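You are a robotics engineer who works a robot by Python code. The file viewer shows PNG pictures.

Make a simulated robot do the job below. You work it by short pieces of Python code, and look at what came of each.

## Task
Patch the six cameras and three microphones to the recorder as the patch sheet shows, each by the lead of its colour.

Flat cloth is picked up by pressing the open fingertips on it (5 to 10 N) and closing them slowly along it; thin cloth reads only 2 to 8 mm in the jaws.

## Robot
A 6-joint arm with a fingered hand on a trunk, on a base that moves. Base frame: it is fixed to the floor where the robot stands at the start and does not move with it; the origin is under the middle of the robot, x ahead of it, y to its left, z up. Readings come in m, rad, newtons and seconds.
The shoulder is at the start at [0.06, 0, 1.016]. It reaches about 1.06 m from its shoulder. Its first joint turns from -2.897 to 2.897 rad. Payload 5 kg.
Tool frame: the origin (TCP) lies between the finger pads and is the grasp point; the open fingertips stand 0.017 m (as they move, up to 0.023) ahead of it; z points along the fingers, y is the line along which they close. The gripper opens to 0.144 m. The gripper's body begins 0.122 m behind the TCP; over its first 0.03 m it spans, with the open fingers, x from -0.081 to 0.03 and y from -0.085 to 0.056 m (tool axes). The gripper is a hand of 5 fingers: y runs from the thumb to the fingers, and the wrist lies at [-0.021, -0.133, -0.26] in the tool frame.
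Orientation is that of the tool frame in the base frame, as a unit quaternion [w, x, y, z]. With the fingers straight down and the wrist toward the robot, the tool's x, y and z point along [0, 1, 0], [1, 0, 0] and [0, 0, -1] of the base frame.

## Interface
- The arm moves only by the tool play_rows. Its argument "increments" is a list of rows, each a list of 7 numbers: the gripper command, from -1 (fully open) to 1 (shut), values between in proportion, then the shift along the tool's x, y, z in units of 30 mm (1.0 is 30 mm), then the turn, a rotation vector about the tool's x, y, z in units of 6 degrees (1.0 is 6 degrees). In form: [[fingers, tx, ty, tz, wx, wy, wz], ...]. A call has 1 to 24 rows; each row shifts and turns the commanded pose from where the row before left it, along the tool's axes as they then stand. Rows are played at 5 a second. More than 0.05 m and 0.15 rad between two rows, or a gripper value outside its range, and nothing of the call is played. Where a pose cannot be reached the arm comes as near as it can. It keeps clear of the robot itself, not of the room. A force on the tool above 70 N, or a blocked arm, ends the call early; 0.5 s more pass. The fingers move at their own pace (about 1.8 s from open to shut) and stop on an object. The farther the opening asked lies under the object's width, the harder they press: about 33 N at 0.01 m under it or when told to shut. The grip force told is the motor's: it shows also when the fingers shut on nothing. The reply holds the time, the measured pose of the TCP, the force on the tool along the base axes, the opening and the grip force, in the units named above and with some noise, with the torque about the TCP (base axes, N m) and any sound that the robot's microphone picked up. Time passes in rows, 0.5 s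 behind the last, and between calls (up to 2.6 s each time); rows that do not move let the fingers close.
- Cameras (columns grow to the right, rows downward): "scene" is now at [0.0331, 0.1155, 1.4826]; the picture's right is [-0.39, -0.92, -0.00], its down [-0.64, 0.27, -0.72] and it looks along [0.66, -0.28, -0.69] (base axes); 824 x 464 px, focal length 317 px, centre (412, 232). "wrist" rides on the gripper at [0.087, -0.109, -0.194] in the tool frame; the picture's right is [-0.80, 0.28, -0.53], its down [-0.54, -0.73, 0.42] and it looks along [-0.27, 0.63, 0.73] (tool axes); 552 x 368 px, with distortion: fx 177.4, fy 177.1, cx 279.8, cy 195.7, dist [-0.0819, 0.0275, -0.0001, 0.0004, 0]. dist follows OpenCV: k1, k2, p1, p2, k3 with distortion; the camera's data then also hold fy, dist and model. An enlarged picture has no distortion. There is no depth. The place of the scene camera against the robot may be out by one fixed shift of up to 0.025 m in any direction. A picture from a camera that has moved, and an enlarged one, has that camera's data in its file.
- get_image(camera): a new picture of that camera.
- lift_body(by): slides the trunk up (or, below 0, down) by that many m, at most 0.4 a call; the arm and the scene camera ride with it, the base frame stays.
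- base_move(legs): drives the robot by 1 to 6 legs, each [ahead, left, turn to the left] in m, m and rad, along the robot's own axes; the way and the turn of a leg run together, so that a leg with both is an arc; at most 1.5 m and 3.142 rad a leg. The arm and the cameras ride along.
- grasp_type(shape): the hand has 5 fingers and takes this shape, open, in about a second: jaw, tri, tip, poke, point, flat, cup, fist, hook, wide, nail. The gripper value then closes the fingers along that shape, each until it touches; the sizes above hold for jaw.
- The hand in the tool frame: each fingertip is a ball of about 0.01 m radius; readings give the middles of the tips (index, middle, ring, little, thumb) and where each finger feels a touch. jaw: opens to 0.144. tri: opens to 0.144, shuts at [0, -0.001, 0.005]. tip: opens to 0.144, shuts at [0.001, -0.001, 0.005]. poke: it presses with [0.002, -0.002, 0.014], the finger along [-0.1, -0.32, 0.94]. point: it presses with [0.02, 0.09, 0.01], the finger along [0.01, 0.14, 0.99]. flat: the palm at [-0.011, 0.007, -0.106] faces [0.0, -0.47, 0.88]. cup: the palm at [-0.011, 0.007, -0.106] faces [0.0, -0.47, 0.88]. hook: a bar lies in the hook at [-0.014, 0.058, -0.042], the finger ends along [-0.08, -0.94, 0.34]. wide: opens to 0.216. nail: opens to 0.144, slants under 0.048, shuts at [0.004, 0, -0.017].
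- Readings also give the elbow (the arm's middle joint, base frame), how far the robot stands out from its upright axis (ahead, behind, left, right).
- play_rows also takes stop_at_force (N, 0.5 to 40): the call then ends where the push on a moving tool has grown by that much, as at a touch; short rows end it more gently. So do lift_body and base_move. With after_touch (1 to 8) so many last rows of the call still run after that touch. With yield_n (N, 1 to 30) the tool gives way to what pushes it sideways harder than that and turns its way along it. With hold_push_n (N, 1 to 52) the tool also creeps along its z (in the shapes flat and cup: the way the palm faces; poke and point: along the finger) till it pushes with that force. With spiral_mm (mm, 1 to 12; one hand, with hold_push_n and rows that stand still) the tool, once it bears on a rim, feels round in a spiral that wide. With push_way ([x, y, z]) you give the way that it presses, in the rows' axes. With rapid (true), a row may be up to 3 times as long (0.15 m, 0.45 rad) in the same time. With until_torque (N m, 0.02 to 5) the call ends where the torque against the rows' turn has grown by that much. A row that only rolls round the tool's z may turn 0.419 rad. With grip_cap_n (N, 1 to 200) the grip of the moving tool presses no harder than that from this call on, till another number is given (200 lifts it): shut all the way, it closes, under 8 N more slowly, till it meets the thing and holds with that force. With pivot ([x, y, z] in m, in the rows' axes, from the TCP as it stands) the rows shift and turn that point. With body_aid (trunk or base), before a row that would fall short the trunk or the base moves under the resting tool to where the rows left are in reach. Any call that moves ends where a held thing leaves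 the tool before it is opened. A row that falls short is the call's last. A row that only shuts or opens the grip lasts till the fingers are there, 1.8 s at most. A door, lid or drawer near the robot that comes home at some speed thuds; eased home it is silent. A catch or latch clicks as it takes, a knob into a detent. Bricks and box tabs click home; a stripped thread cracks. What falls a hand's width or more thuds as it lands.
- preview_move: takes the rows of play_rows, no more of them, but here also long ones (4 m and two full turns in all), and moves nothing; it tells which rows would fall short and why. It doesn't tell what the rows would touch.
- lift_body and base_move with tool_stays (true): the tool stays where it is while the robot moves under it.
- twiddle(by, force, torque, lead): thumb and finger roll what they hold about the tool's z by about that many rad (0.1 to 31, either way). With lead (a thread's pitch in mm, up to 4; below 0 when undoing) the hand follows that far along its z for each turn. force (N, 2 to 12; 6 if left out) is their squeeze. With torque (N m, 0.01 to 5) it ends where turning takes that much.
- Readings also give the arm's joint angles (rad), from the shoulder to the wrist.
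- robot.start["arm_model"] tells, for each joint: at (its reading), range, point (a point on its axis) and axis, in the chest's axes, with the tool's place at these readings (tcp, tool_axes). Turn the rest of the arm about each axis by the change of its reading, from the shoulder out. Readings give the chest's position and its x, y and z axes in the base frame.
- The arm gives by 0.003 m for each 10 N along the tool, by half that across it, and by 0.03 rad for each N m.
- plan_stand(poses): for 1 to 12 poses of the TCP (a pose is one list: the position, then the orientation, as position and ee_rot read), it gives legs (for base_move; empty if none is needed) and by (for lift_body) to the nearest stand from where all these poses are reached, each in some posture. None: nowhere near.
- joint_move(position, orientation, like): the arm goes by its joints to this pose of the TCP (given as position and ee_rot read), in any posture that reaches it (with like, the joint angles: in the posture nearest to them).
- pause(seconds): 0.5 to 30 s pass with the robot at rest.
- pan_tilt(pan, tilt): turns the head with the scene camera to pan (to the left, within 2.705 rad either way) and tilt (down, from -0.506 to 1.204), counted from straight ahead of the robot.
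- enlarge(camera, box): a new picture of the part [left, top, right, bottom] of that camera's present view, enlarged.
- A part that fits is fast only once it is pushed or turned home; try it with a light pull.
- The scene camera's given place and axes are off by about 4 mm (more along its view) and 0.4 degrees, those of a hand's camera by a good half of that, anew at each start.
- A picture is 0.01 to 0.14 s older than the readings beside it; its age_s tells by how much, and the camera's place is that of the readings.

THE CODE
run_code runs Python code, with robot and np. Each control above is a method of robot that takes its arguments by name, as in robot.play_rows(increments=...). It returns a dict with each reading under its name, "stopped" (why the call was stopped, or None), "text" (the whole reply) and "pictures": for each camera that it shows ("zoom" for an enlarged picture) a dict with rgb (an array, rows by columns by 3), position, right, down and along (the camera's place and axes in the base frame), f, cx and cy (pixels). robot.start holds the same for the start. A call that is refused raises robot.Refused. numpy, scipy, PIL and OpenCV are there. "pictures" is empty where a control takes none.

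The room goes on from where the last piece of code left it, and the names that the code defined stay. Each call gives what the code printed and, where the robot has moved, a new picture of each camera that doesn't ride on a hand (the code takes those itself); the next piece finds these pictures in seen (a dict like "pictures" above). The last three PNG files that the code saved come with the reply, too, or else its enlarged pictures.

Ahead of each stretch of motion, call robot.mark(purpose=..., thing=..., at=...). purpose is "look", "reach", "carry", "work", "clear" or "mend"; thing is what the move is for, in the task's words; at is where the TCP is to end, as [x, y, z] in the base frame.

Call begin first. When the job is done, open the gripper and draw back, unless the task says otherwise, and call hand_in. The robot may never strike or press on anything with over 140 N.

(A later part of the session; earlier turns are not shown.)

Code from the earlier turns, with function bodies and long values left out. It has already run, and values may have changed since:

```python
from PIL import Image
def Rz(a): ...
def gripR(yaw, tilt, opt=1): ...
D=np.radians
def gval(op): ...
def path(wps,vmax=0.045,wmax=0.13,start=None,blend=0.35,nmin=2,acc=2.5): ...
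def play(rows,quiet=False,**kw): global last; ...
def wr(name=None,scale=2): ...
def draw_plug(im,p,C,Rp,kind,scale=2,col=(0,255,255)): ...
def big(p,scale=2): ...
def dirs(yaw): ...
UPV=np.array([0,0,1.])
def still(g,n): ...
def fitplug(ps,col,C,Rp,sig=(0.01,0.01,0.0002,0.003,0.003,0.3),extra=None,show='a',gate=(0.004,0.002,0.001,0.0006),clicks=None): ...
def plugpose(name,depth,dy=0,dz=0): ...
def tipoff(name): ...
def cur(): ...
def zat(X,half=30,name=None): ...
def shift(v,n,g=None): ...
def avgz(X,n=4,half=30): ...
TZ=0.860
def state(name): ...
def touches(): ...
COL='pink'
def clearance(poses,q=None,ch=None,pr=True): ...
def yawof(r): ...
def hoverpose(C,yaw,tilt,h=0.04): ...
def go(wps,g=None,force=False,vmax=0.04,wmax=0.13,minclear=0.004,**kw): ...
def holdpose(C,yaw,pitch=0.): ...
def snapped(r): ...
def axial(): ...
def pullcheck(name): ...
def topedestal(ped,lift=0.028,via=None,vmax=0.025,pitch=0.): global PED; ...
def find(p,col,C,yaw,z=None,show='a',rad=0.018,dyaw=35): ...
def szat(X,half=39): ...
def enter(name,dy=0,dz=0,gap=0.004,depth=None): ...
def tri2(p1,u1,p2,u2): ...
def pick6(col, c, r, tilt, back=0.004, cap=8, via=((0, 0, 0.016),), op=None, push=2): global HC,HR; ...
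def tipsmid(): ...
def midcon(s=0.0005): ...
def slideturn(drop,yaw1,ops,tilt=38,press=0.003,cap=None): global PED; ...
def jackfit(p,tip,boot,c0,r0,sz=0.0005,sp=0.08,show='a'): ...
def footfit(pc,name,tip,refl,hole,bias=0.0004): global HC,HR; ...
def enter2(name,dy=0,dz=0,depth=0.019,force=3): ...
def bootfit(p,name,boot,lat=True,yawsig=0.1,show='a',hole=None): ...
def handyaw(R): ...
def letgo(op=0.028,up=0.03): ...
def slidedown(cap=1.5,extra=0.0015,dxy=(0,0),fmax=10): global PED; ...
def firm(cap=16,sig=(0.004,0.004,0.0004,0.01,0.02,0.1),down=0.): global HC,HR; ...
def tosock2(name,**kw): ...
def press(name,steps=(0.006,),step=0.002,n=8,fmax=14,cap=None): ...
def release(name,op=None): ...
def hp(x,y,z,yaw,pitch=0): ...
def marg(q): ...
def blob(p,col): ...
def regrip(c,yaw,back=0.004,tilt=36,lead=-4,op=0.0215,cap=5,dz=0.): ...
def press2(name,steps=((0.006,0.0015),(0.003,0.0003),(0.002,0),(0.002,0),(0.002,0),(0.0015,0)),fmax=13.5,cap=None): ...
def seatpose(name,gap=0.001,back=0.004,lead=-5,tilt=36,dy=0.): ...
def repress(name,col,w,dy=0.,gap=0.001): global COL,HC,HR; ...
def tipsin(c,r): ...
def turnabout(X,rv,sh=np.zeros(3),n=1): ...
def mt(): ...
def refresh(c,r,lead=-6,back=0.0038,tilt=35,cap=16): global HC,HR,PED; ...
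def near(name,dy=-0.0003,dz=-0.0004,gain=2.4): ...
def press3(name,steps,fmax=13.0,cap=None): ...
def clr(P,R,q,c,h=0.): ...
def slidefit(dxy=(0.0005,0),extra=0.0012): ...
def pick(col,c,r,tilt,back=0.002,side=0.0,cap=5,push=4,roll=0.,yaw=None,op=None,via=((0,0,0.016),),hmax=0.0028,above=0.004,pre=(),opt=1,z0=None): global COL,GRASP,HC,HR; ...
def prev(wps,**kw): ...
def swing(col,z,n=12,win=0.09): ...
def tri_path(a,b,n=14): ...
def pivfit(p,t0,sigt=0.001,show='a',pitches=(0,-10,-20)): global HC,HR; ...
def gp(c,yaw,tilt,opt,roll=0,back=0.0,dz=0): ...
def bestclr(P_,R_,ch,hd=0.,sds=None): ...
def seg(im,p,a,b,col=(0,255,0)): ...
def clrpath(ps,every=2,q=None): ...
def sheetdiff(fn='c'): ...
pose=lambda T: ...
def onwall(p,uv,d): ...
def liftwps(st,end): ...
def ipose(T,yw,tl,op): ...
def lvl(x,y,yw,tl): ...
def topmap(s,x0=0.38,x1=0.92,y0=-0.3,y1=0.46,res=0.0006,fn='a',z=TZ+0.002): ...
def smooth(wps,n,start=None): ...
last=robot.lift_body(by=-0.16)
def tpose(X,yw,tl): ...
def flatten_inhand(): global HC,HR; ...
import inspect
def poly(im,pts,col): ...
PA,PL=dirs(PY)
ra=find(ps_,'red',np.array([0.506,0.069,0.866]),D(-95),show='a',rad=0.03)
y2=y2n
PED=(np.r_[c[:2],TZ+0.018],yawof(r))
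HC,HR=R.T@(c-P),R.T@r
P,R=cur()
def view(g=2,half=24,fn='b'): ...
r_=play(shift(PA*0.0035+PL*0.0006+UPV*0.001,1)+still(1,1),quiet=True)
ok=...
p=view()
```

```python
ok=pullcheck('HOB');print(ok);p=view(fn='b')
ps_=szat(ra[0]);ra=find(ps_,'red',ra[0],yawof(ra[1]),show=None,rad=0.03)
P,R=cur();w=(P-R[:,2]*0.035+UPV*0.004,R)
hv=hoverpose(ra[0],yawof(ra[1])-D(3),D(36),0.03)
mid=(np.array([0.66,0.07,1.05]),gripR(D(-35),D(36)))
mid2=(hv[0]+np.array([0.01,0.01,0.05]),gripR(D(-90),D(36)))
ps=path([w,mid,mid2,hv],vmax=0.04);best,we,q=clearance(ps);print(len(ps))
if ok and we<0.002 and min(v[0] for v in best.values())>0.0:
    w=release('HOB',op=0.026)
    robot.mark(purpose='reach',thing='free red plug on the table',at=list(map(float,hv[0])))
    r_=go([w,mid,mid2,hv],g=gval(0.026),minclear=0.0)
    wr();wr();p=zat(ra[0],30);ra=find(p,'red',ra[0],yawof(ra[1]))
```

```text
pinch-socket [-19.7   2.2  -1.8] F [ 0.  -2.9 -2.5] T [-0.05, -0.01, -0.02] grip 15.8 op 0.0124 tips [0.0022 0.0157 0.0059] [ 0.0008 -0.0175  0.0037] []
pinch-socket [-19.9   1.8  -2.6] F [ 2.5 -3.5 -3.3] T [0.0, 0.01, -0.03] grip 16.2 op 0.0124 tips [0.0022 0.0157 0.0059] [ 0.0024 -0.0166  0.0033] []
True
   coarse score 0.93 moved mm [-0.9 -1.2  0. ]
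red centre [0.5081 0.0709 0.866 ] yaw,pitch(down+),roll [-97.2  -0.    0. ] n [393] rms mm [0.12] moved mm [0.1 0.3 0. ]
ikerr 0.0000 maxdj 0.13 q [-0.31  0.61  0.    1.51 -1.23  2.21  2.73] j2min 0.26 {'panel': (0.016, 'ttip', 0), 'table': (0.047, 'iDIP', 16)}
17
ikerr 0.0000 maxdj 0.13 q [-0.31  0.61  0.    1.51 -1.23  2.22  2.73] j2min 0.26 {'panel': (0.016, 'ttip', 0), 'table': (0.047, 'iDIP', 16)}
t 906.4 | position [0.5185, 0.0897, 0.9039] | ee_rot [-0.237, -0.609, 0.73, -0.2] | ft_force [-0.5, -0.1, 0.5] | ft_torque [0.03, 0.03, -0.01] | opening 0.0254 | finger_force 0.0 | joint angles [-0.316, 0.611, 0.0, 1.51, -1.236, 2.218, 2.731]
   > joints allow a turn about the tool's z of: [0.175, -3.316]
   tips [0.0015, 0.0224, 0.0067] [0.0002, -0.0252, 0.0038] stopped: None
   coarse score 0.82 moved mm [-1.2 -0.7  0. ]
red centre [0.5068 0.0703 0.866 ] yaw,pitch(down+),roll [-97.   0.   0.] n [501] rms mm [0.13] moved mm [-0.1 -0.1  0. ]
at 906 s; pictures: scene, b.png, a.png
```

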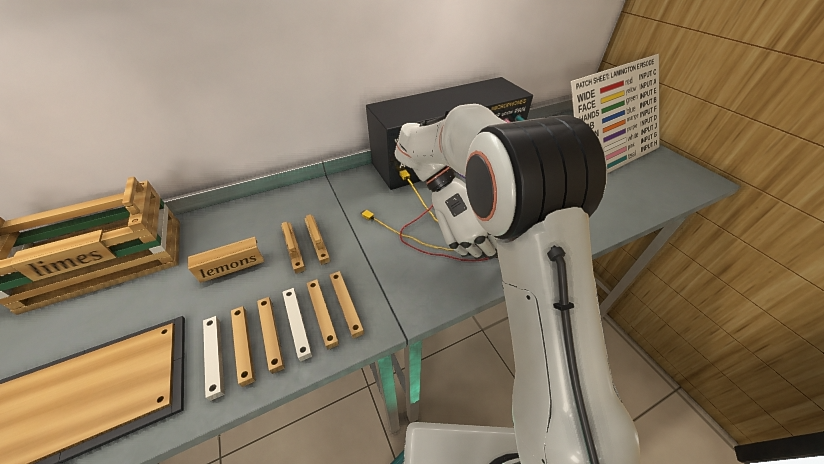

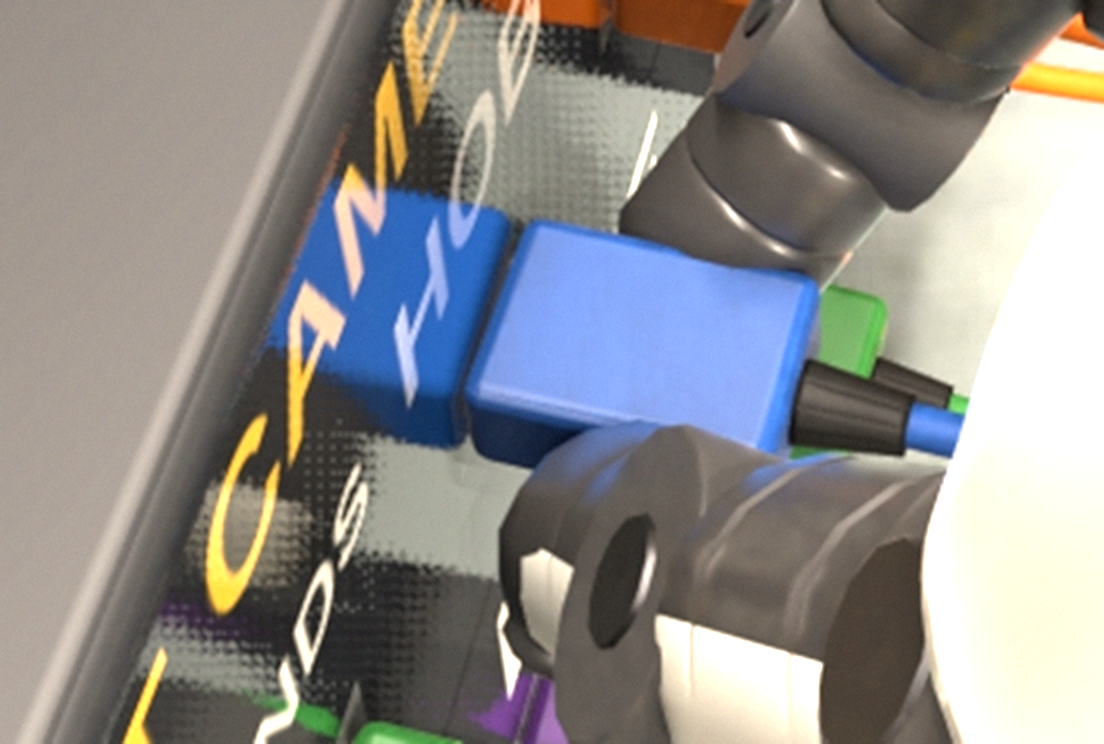

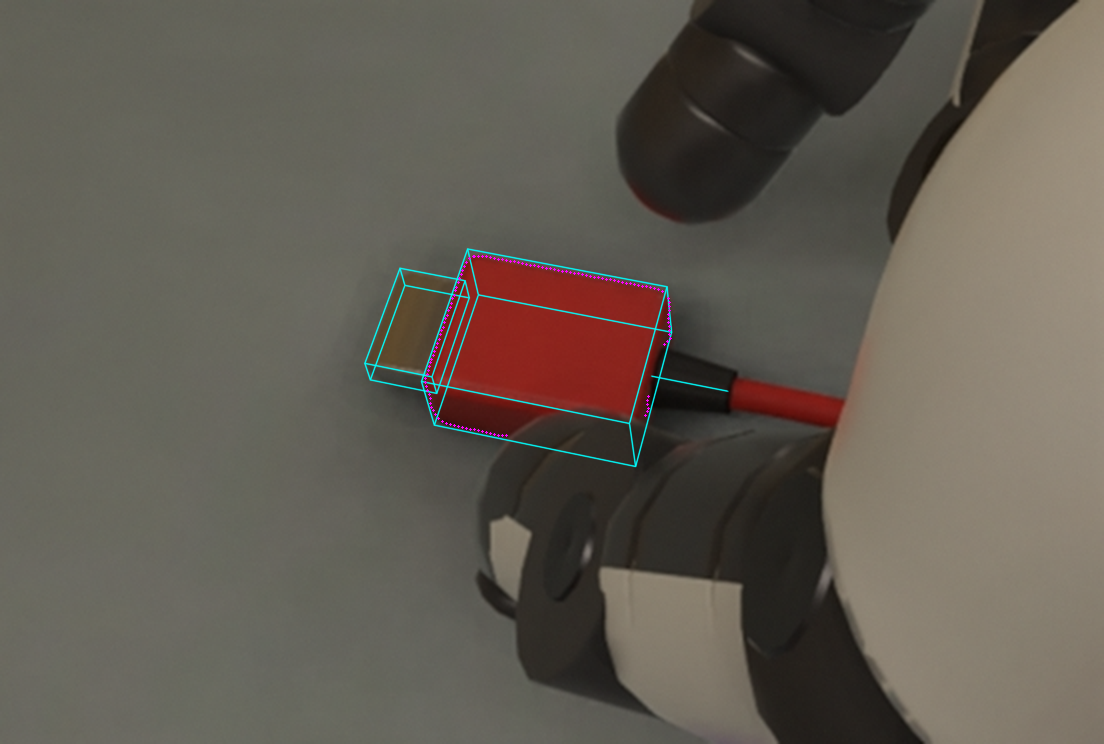

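```python
ps2=szat(y2[0]);y2=find(ps2,'yellow',y2[0],yawof(y2[1]),show=None,rad=0.03)
pick('red',*ra,D(36),back=0.004,cap=6,op=0.025,yaw=yawof(ra[1])-D(2),via=((0,0,0.014),))
```

```text
coarse score 0.92 moved mm [0.4 0.1 0. ]
yellow centre [0.7641 0.3454 0.866 ] yaw,pitch(down+),roll [31.5 -0.   0. ] n [313] rms mm [0.11] moved mm [-0.3  0.1  0. ]
ikerr 0.0000 maxdj 0.05 q [-0.3   0.61  0.    1.58 -1.18  2.1   2.8 ] j2min 0.60 {'table': (0.023, 'iDIP', 2)}
   tips [[0.4844, 0.0762, 0.8739], [0.5306, 0.0722, 0.8754]] touch [(4, [0.5327, 0.0703, 0.8596])]
   pinch height 0.0148 xy error [ 0.3 -0.1]
   tips [[0.4902, 0.0755, 0.8754], [0.5266, 0.0697, 0.8762]] touch [(0, [0.4985, 0.0742, 0.8732]), (4, [0.5213, 0.0712, 0.8707])]
   grip 5.6 [0.001, 0.0177, 0.0052] [0.0016, -0.0191, 0.0046]
red centre [0.5074 0.0699 0.8662] yaw,pitch(down+),roll [-96.8  -0.5  -0.2] n [437] rms mm [0.26] moved mm [0.3 0.6 0.1]
   tips mid in plug [-3.5  0.6  9.3]
at 911 s; pictures: scene, a.png
```

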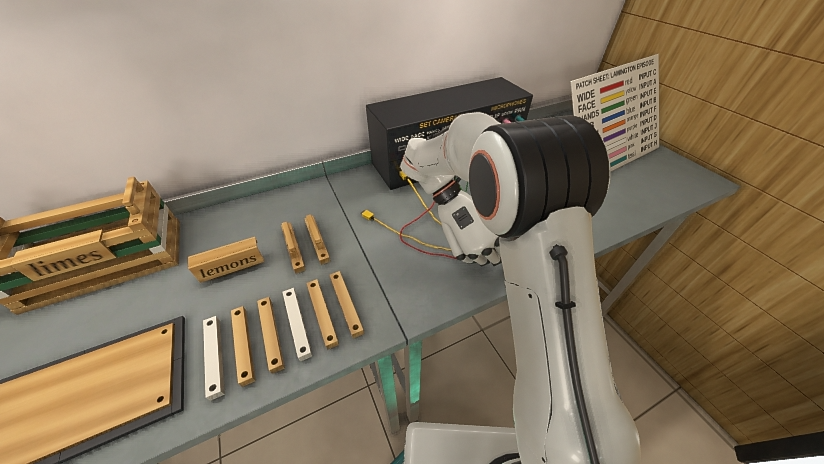

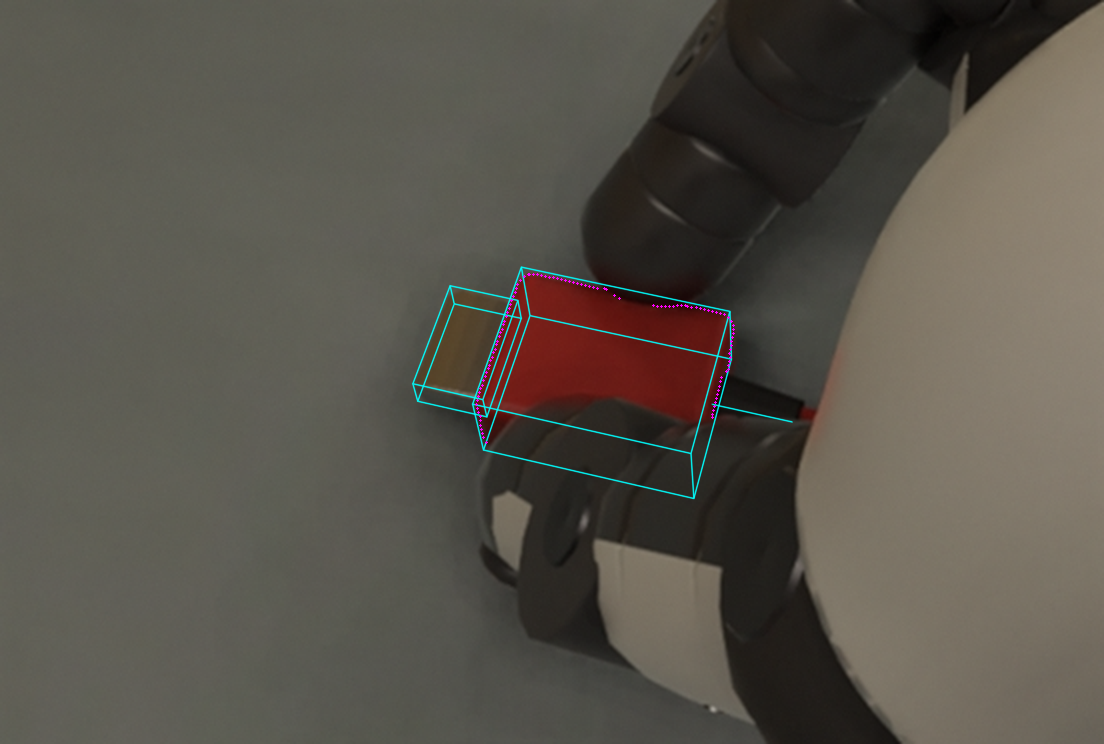

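```python
flatten_inhand()
via=[holdpose(np.array([0.545,0.10,TZ+0.058]),D(-55)),holdpose(np.array([0.62,0.19,TZ+0.066]),D(5)),holdpose(np.array([0.715,0.30,TZ+0.058]),D(31))]
P,R=cur()
ps=path([(P+0.03*UPV,R)]+via+[holdpose(np.r_[y2[0][:2],TZ+0.023],yawof(y2[1]))],vmax=0.02);best,we,q=clearance(ps);print(len(ps))
if we<0.002 and min(v[0] for v in best.values())>0.004:
    p=topedestal(y2,lift=0.03,via=via,vmax=0.02)
    print(last['finger_force'],last['opening'])
```

```text
ikerr 0.0000 maxdj 0.12 q [-0.58  0.31  0.    2.01 -1.62  0.48  2.63] j2min -0.03 {'table': (0.028, 'iDIP', 0)}
28
ikerr 0.0000 maxdj 0.11 q [-0.58  0.31  0.    2.01 -1.62  0.48  2.63] j2min -0.03 {'table': (0.028, 'iDIP', 0)}
t 918.2 | position [0.7593, 0.34, 0.8942] | ee_rot [-0.081, 0.919, 0.241, 0.301] | ft_force [0.0, -0.7, -0.1] | ft_torque [0.01, 0.04, -0.01] | opening 0.0169 | finger_force 2.9 | joint angles [-0.576, 0.305, 0.0, 2.012, -1.616, 0.469, 2.632]
   > touch: [[-0.0037, 0.0102, 0.0094], -, -, -, [-0.0031, -0.0113, 0.0122]]
   > joints allow a turn about the tool's z of: [3.142, -0.175]
   tips [0.0009, 0.0154, 0.005] [0.0012, -0.0176, 0.0028] stopped: None
   tips [[0.7701, 0.3284, 0.8906], [0.7529, 0.3566, 0.8927]] touch [(0, [0.7666, 0.3324, 0.8844]), (4, [0.7578, 0.3522, 0.8826])]
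   over pedestal by mm [ 0.9 -0.9  3.5]
2.9 0.0169
at 918 s; pictures: scene, a.png
```

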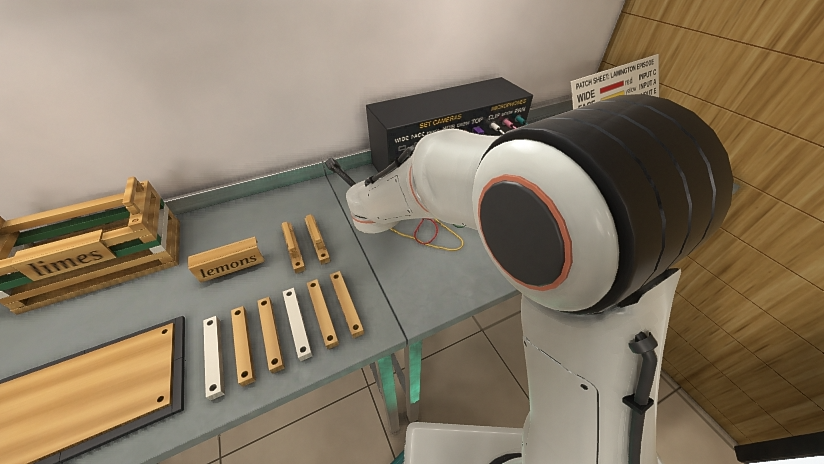

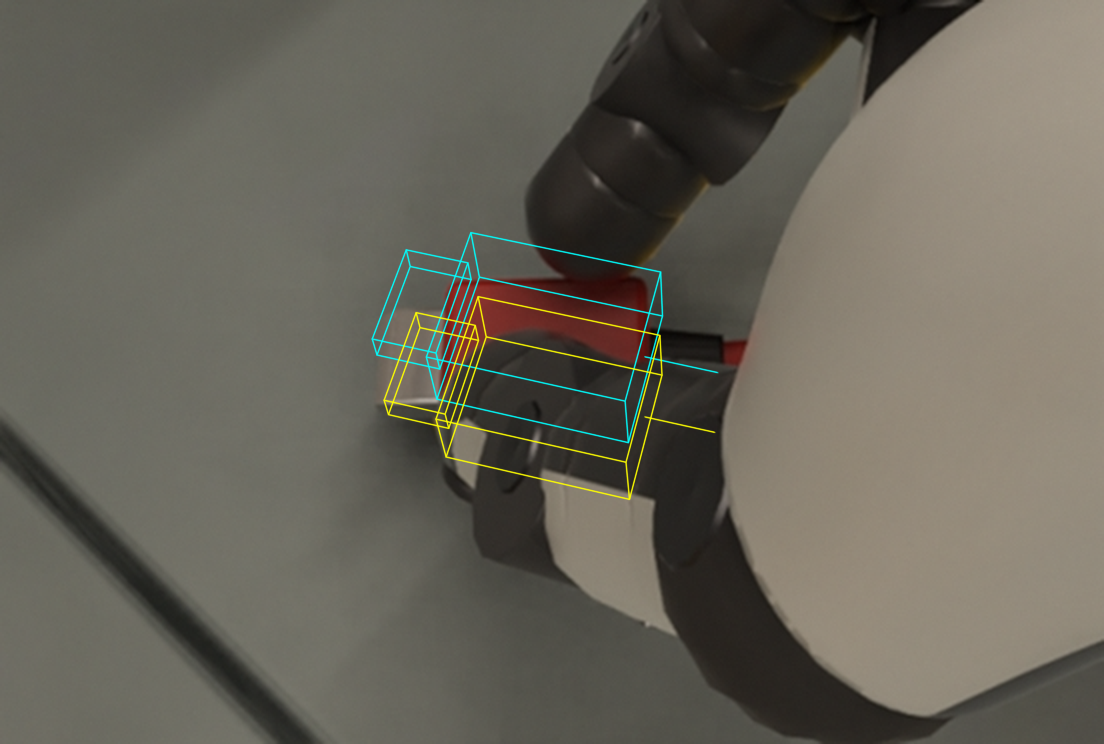

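```python
wr('c',2);p=zat(PED[0],75);im=np.clip(big(p).astype(float)*1.4,0,255).astype(np.uint8);Image.fromarray(im).save('a.png')
p=zat(PED[0],26);P,R=cur()
c,r=fitplug(p,'red',P+R@HC-0.003*UPV,Rz(D(10))@R@HR,sig=(0.004,0.004,0.004,0.2,0.4,0.2),extra=midcon(0.002),gate=(0.003,0.0015,0.0007),show='b');tipsin(c,r)
```

```text
red centre [0.7621 0.3466 0.8814] yaw,pitch(down+),roll [45.8  1.9 -0.7] n [477] rms mm [0.21] moved mm [-0.3  3.4  2.9]
   tips in plug (index, thumb) [[-8.3, -17.5, 8.7], [-0.2, 14.5, 11.4]] grip 2.9
at 918 s; pictures: c.png, a.png, b.png
```

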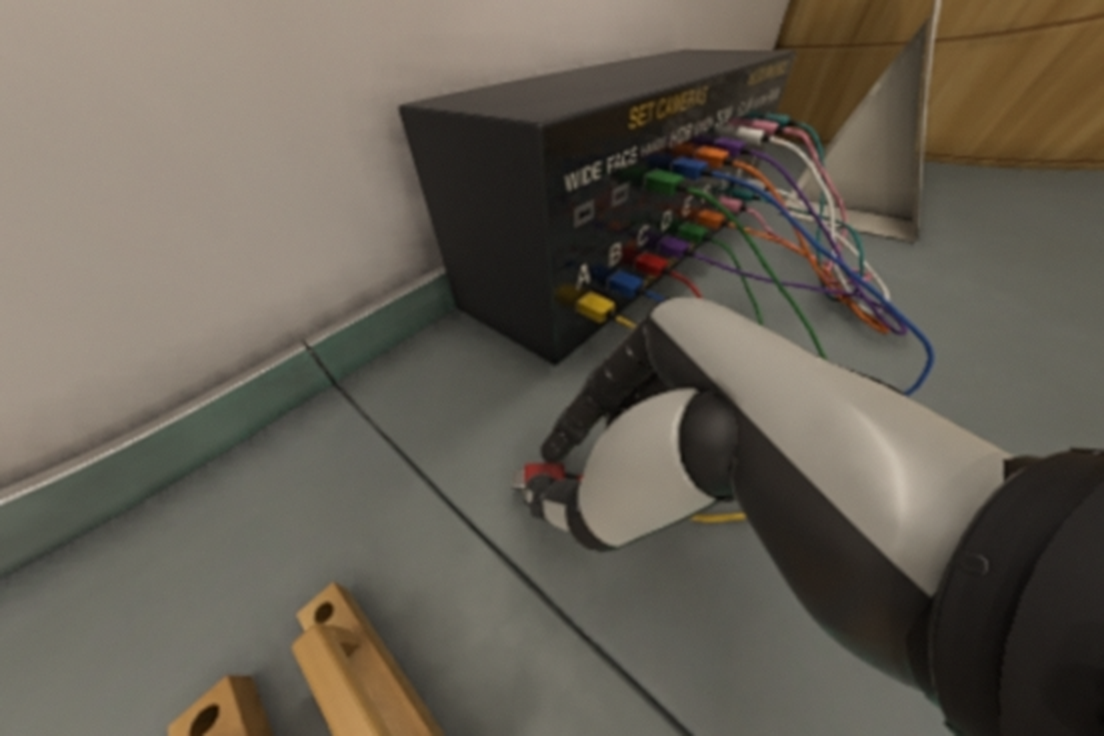

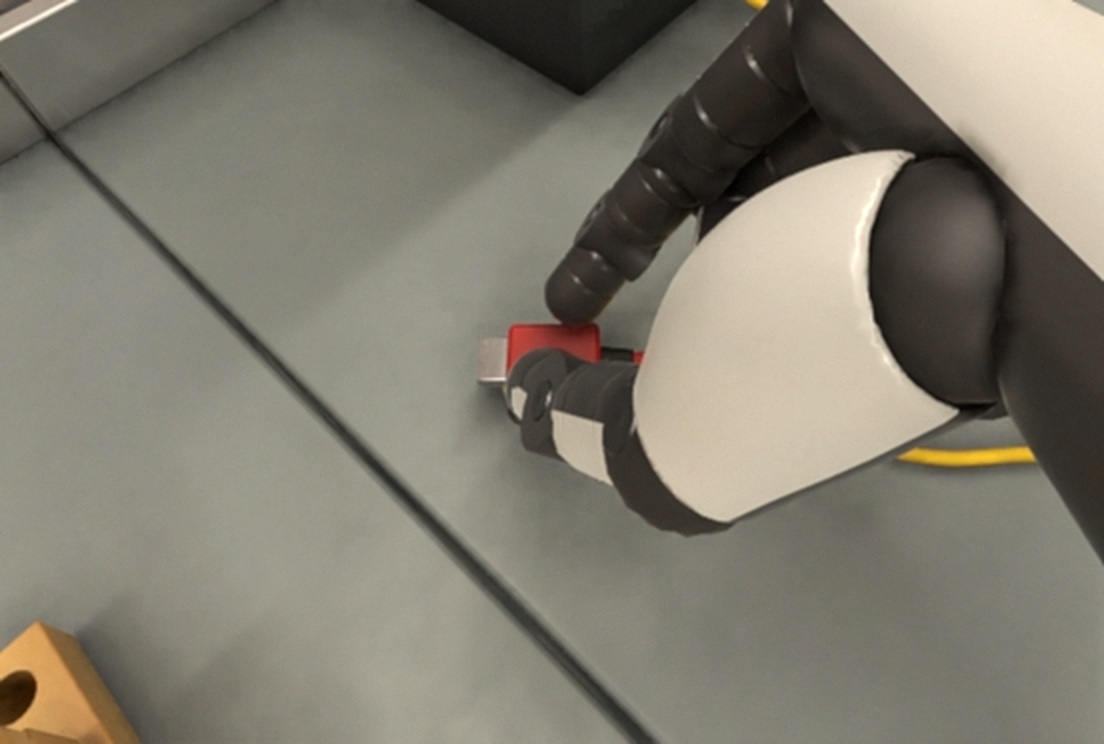

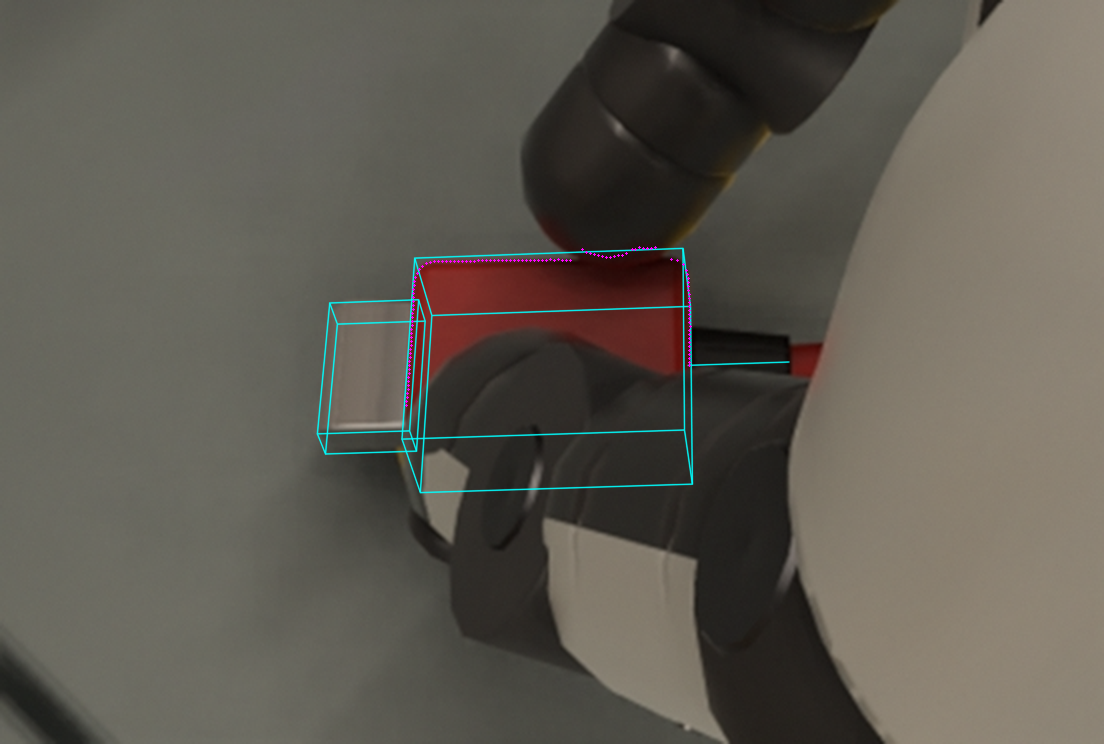

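```python
p=avgz(PED[0]+0.012*dirs(PED[1])[0]-0.006*UPV,4,14);im=np.clip(big(p).astype(float)*2.2,0,255).astype(np.uint8);Image.fromarray(im).save('a.png')
im=im.copy();draw_plug(im,p,*y2,'h',col=(255,255,0));Image.fromarray(im).save('b.png')
s=szat(np.array([0.68,0.26,0.866]),60);Image.fromarray(s['rgb']).save('c.png')
```

```text
at 918 s; pictures: a.png, b.png, c.png
```

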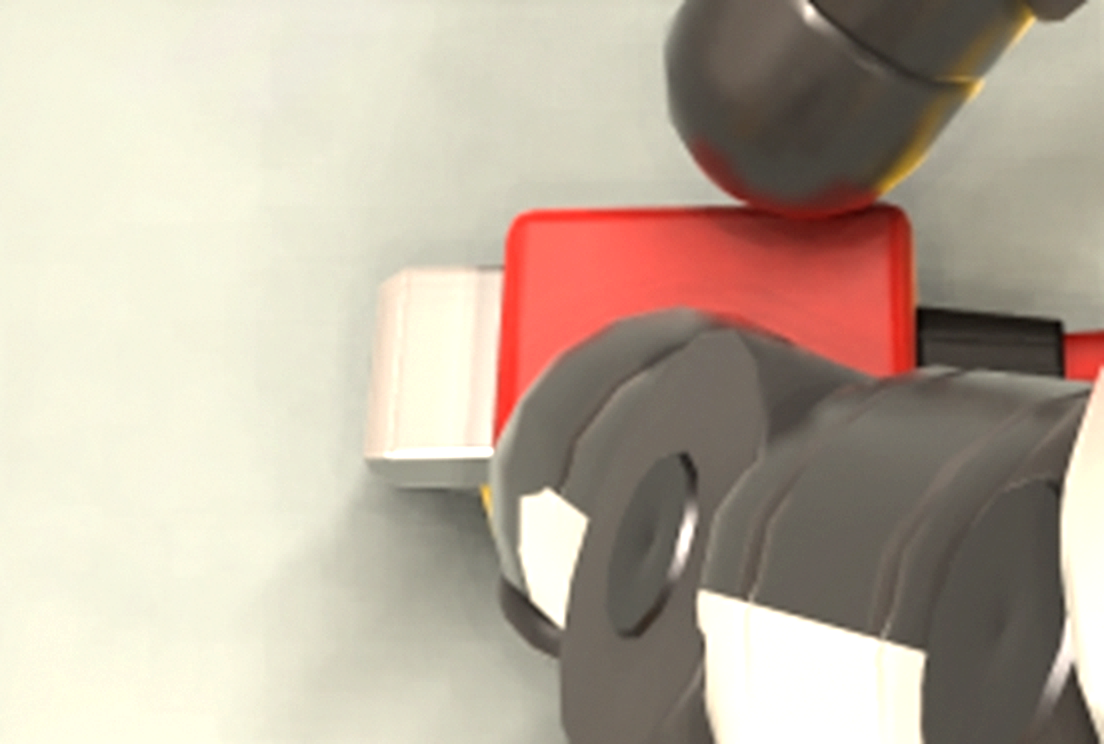

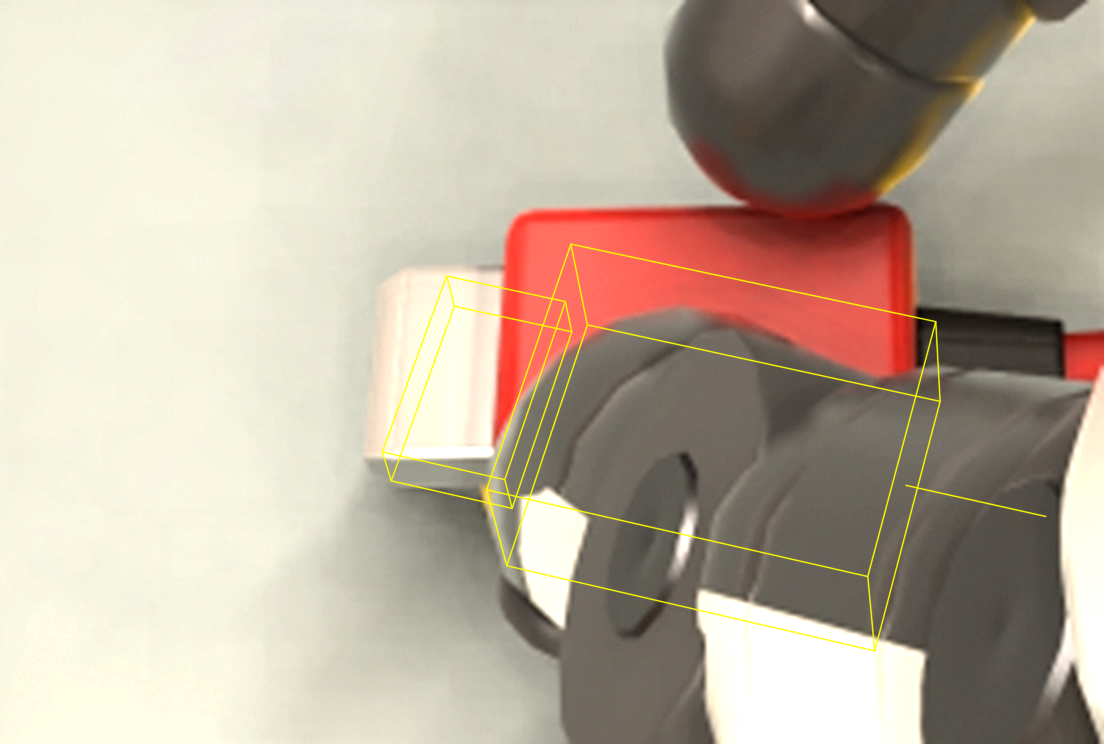

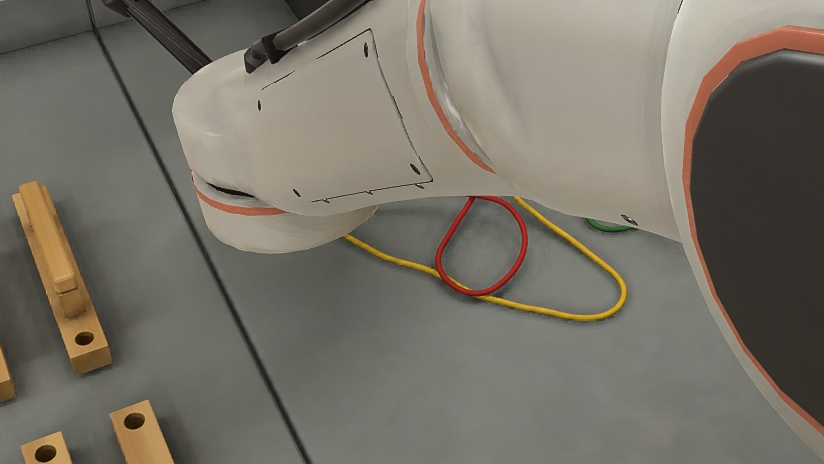

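```python
P,R=cur();HC,HR=R.T@(c-P),R.T@r
Cp=np.r_[y2[0][:2],TZ+0.018];e=Cp-c;print(e*1000, tipsmid()-c)
robot.mark(purpose='work',thing='red plug, deeper grip',at=list(map(float,P-UPV*0.013)))
e2=e.copy();e2[2]-=0.0003;e2[:2]+=0.001*dirs(D(40))[0][:2]
play(turnabout(c,UPV*D(3),e2,1),quiet=True)
m=tipsmid();h=m[2]-Cp[2];print('h',h,last['ft_force'])
r_=play(turnabout(m,UPV*D(7),-UPV*(h+0.0012),4),grip_cap_n=3,stop_at_force=12,quiet=True);touches()
print(bool(r_['stopped']),last['ft_force'],last['finger_force'],(tipsmid()-Cp)*1000,last['fingertips'][0],last['fingertips'][4])
robot.get_image(camera='wrist');p=zat(Cp+0.006*dirs(D(42))[0],28);P,R=cur();m=tipsmid();y=D(46)
c,r=fitplug(p,COL,np.r_[(m+0.004*dirs(y)[0])[:2],Cp[2]],Rz(y),sig=(0.004,0.003,0.0004,0.03,0.03,0.2),extra=midcon(0.001),gate=(0.003,0.0015,0.0007),show='a');tipsin(c,r);print(np.degrees(handyaw(R)))
```

```text
[ 2.0066 -1.173  -3.4094] [-0.0017 -0.0038  0.0102]
h 0.012908924740856254 [0.0, -0.3, 5.2]
   tips [[0.7737, 0.3284, 0.889], [0.7549, 0.3538, 0.8901]] touch [(0, [0.7692, 0.3313, 0.8828]), (4, [0.7581, 0.3504, 0.8832])]
True [-0.1, 0.7, 5.9] 3.2 [ 0.1907 -4.271  11.5215] [0.0019, 0.0143, 0.0054] [0.0022, -0.0173, 0.0044]
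red centre [0.7662 0.344  0.8781] yaw,pitch(down+),roll [46.9  0.3 -0.3] n [405] rms mm [0.21] moved mm [-0.6  0.6  0.1]
   tips in plug (index, thumb) [[-6.3, -16.2, 11.5], [-0.7, 14.9, 12.8]] grip 3.2
35.938979180301345
at 920 s; pictures: scene, a.png
```

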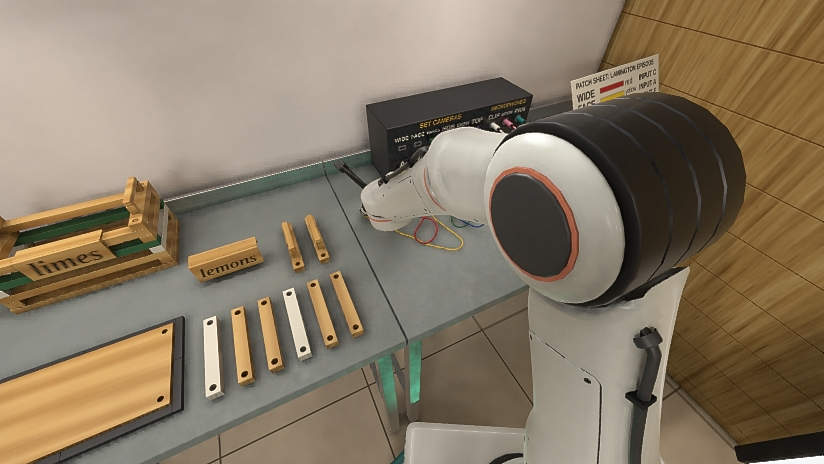

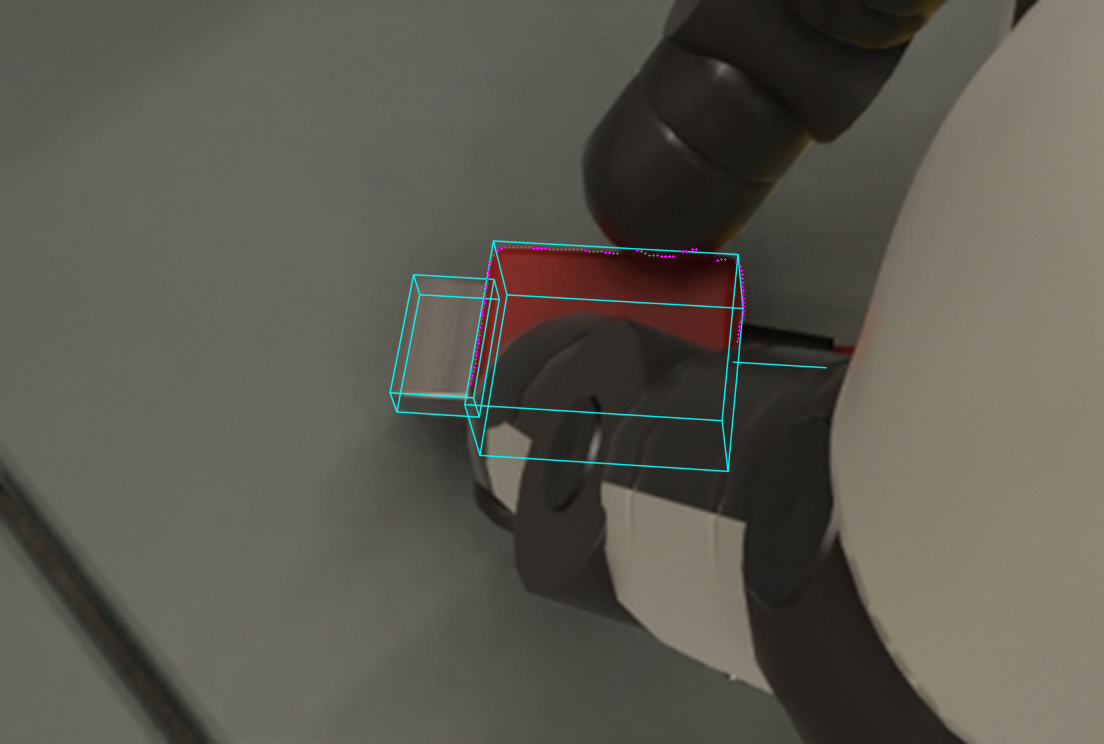

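```python
rows=shift(-UPV*0.0018,1)+shift(-UPV*0.0025,1)+shift(-UPV*0.0017,1)
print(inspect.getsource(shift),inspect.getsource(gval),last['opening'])
rows[0][0]=1;rows[1][0]=gval(0.0150);rows[2][0]=gval(0.0150)
r_=play(rows,stop_at_force=20,quiet=True);touches()
print(bool(r_['stopped']),last['ft_force'],last['finger_force'],(tipsmid()-Cp)*1000,last['fingertips'][0],last['fingertips'][4],last['opening'])
robot.get_image(camera='wrist');p=zat(Cp+0.006*dirs(D(42))[0],28);P,R=cur();m=tipsmid();y=D(48)
c,r=fitplug(p,COL,np.r_[(m+0.004*dirs(y)[0])[:2],Cp[2]],Rz(y),sig=(0.004,0.003,0.0004,0.03,0.03,0.2),extra=midcon(0.001),gate=(0.003,0.0015,0.0007),show='a');tipsin(c,r);print(np.degrees(handyaw(R)))
```

```text
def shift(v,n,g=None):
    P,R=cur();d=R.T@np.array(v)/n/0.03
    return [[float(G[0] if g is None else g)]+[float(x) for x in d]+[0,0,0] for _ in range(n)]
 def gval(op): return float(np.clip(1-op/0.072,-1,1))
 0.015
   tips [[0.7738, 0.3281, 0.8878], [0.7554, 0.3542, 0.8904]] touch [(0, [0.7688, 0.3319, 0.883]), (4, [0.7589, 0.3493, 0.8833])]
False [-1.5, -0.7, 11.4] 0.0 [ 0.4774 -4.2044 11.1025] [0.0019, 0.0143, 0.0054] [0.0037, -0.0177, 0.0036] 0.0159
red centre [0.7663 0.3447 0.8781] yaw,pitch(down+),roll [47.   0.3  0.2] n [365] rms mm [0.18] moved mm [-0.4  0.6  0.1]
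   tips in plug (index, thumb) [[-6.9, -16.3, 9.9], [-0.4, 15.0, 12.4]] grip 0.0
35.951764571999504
at 921 s; pictures: scene, a.png
```

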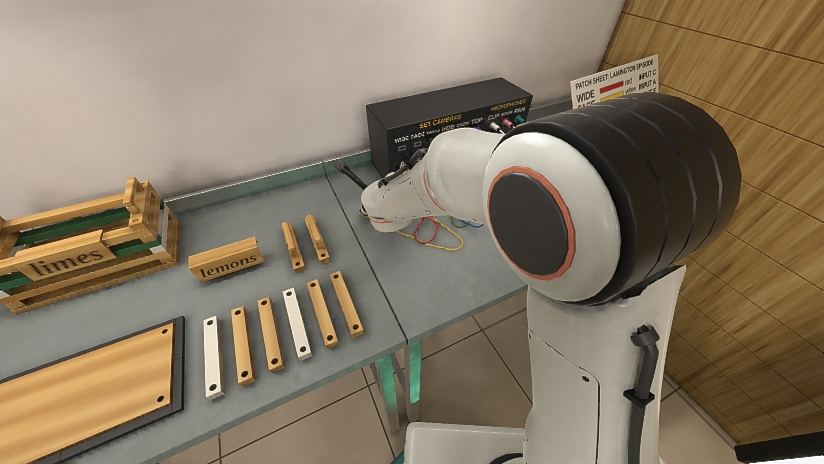

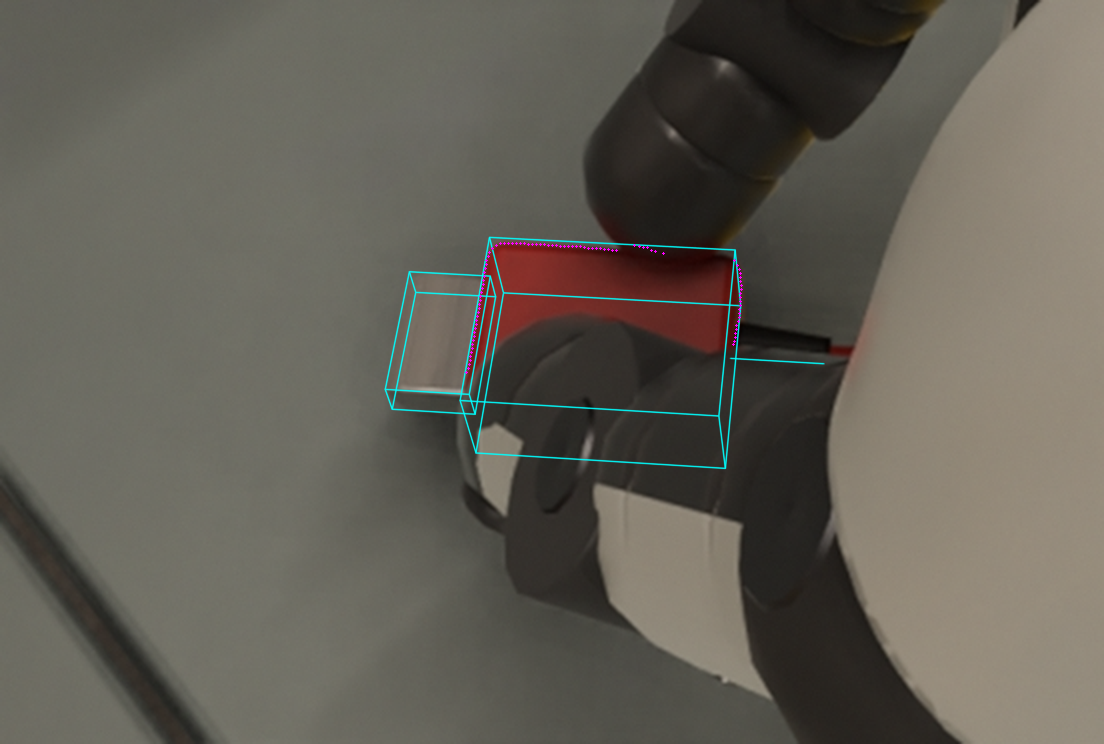

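```python
rows=shift(-UPV*0.0008,2,g=gval(0.0185))+shift(-UPV*0.003,2,g=1)
r_=play(rows,stop_at_force=10,grip_cap_n=2.5,quiet=True);touches()
print(bool(r_['stopped']),last['ft_force'],last['finger_force'],(tipsmid()-Cp)*1000,last['fingertips'][0],last['fingertips'][4],last['opening'])
robot.get_image(camera='wrist');p=zat(Cp+0.006*dirs(D(42))[0],28);P,R=cur();m=tipsmid();y=D(48)
c,r=fitplug(p,COL,np.r_[(m+0.004*dirs(y)[0])[:2],Cp[2]],Rz(y),sig=(0.004,0.003,0.0004,0.03,0.03,0.2),extra=midcon(0.001),gate=(0.003,0.0015,0.0007),show='a');tipsin(c,r);print(np.degrees(handyaw(R)))
```

```text
tips [[0.7756, 0.3259, 0.8875], [0.7529, 0.3542, 0.8898]] touch [(0, [0.7697, 0.3315, 0.8832]), (4, [0.7586, 0.3496, 0.8826])]
True [-0.3, -0.7, 2.8] 0.1 [ 0.0802 -5.3436 10.6657] [0.0019, 0.0169, 0.0054] [0.0018, -0.0193, 0.0025] 0.0186
red centre [0.7661 0.3436 0.8781] yaw,pitch(down+),roll [46.8 -0.2 -0.2] n [468] rms mm [0.15] moved mm [-0.2  0.5  0.1]
   tips in plug (index, thumb) [[-6.3, -18.6, 9.5], [-1.2, 17.3, 12.0]] grip 0.1
35.975529907127864
at 924 s; pictures: scene, a.png
```

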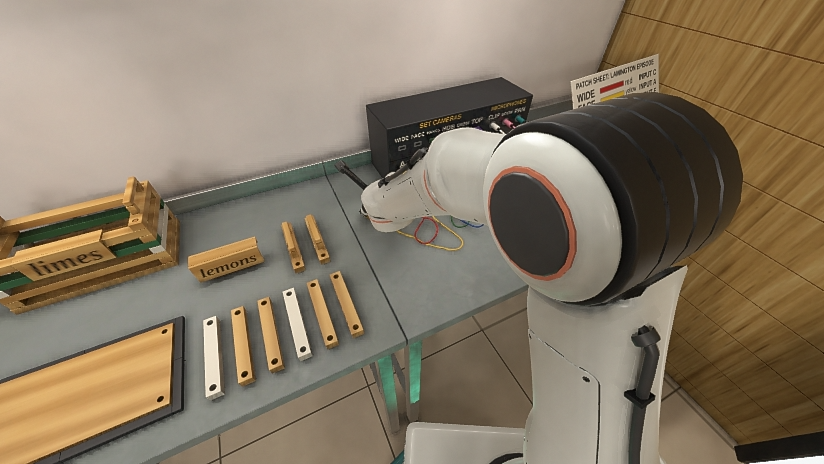

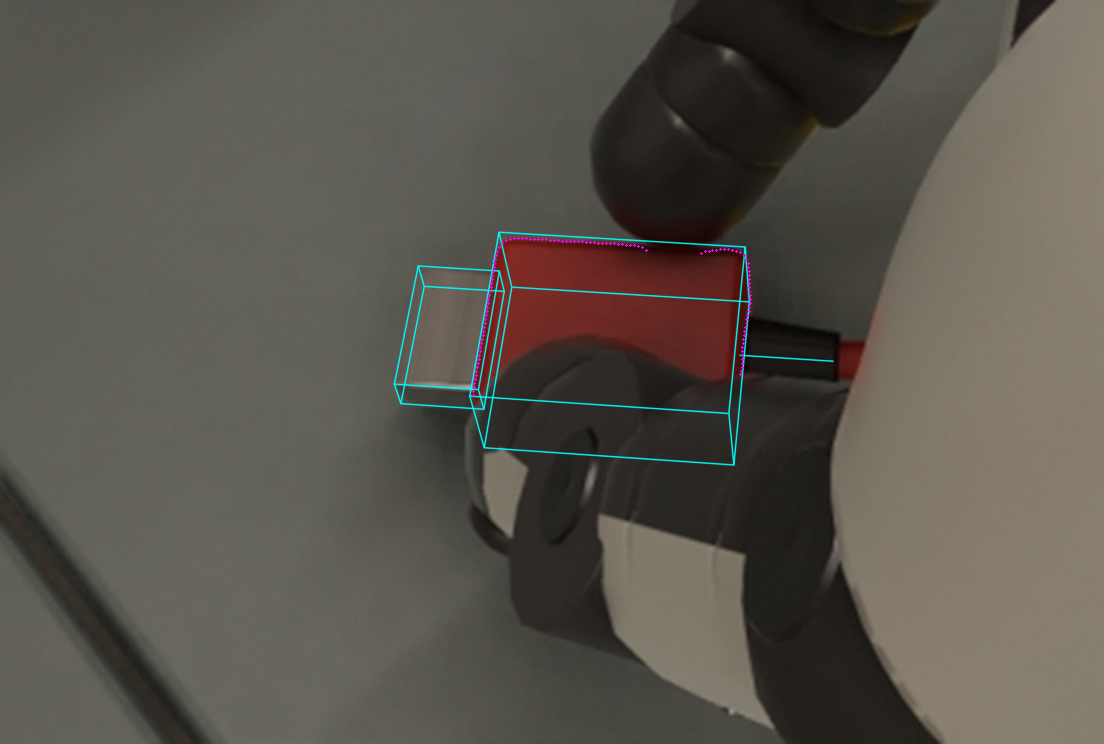

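```python
p=avgz(Cp+0.012*dirs(D(40))[0]-0.006*UPV,4,14);im=np.clip(big(p).astype(float)*2.2,0,255).astype(np.uint8);Image.fromarray(im).save('a.png')
im=im.copy();draw_plug(im,p,*y2,'h',col=(255,255,0));Image.fromarray(im).save('b.png')
s=szat(y2[0],20);im=s['rgb'].copy();im=big(s);draw_plug(im,s,*y2,'h',col=(0,255,255));Image.fromarray(im).save('c.png')
```

```text
at 924 s; pictures: a.png, b.png, c.png
```

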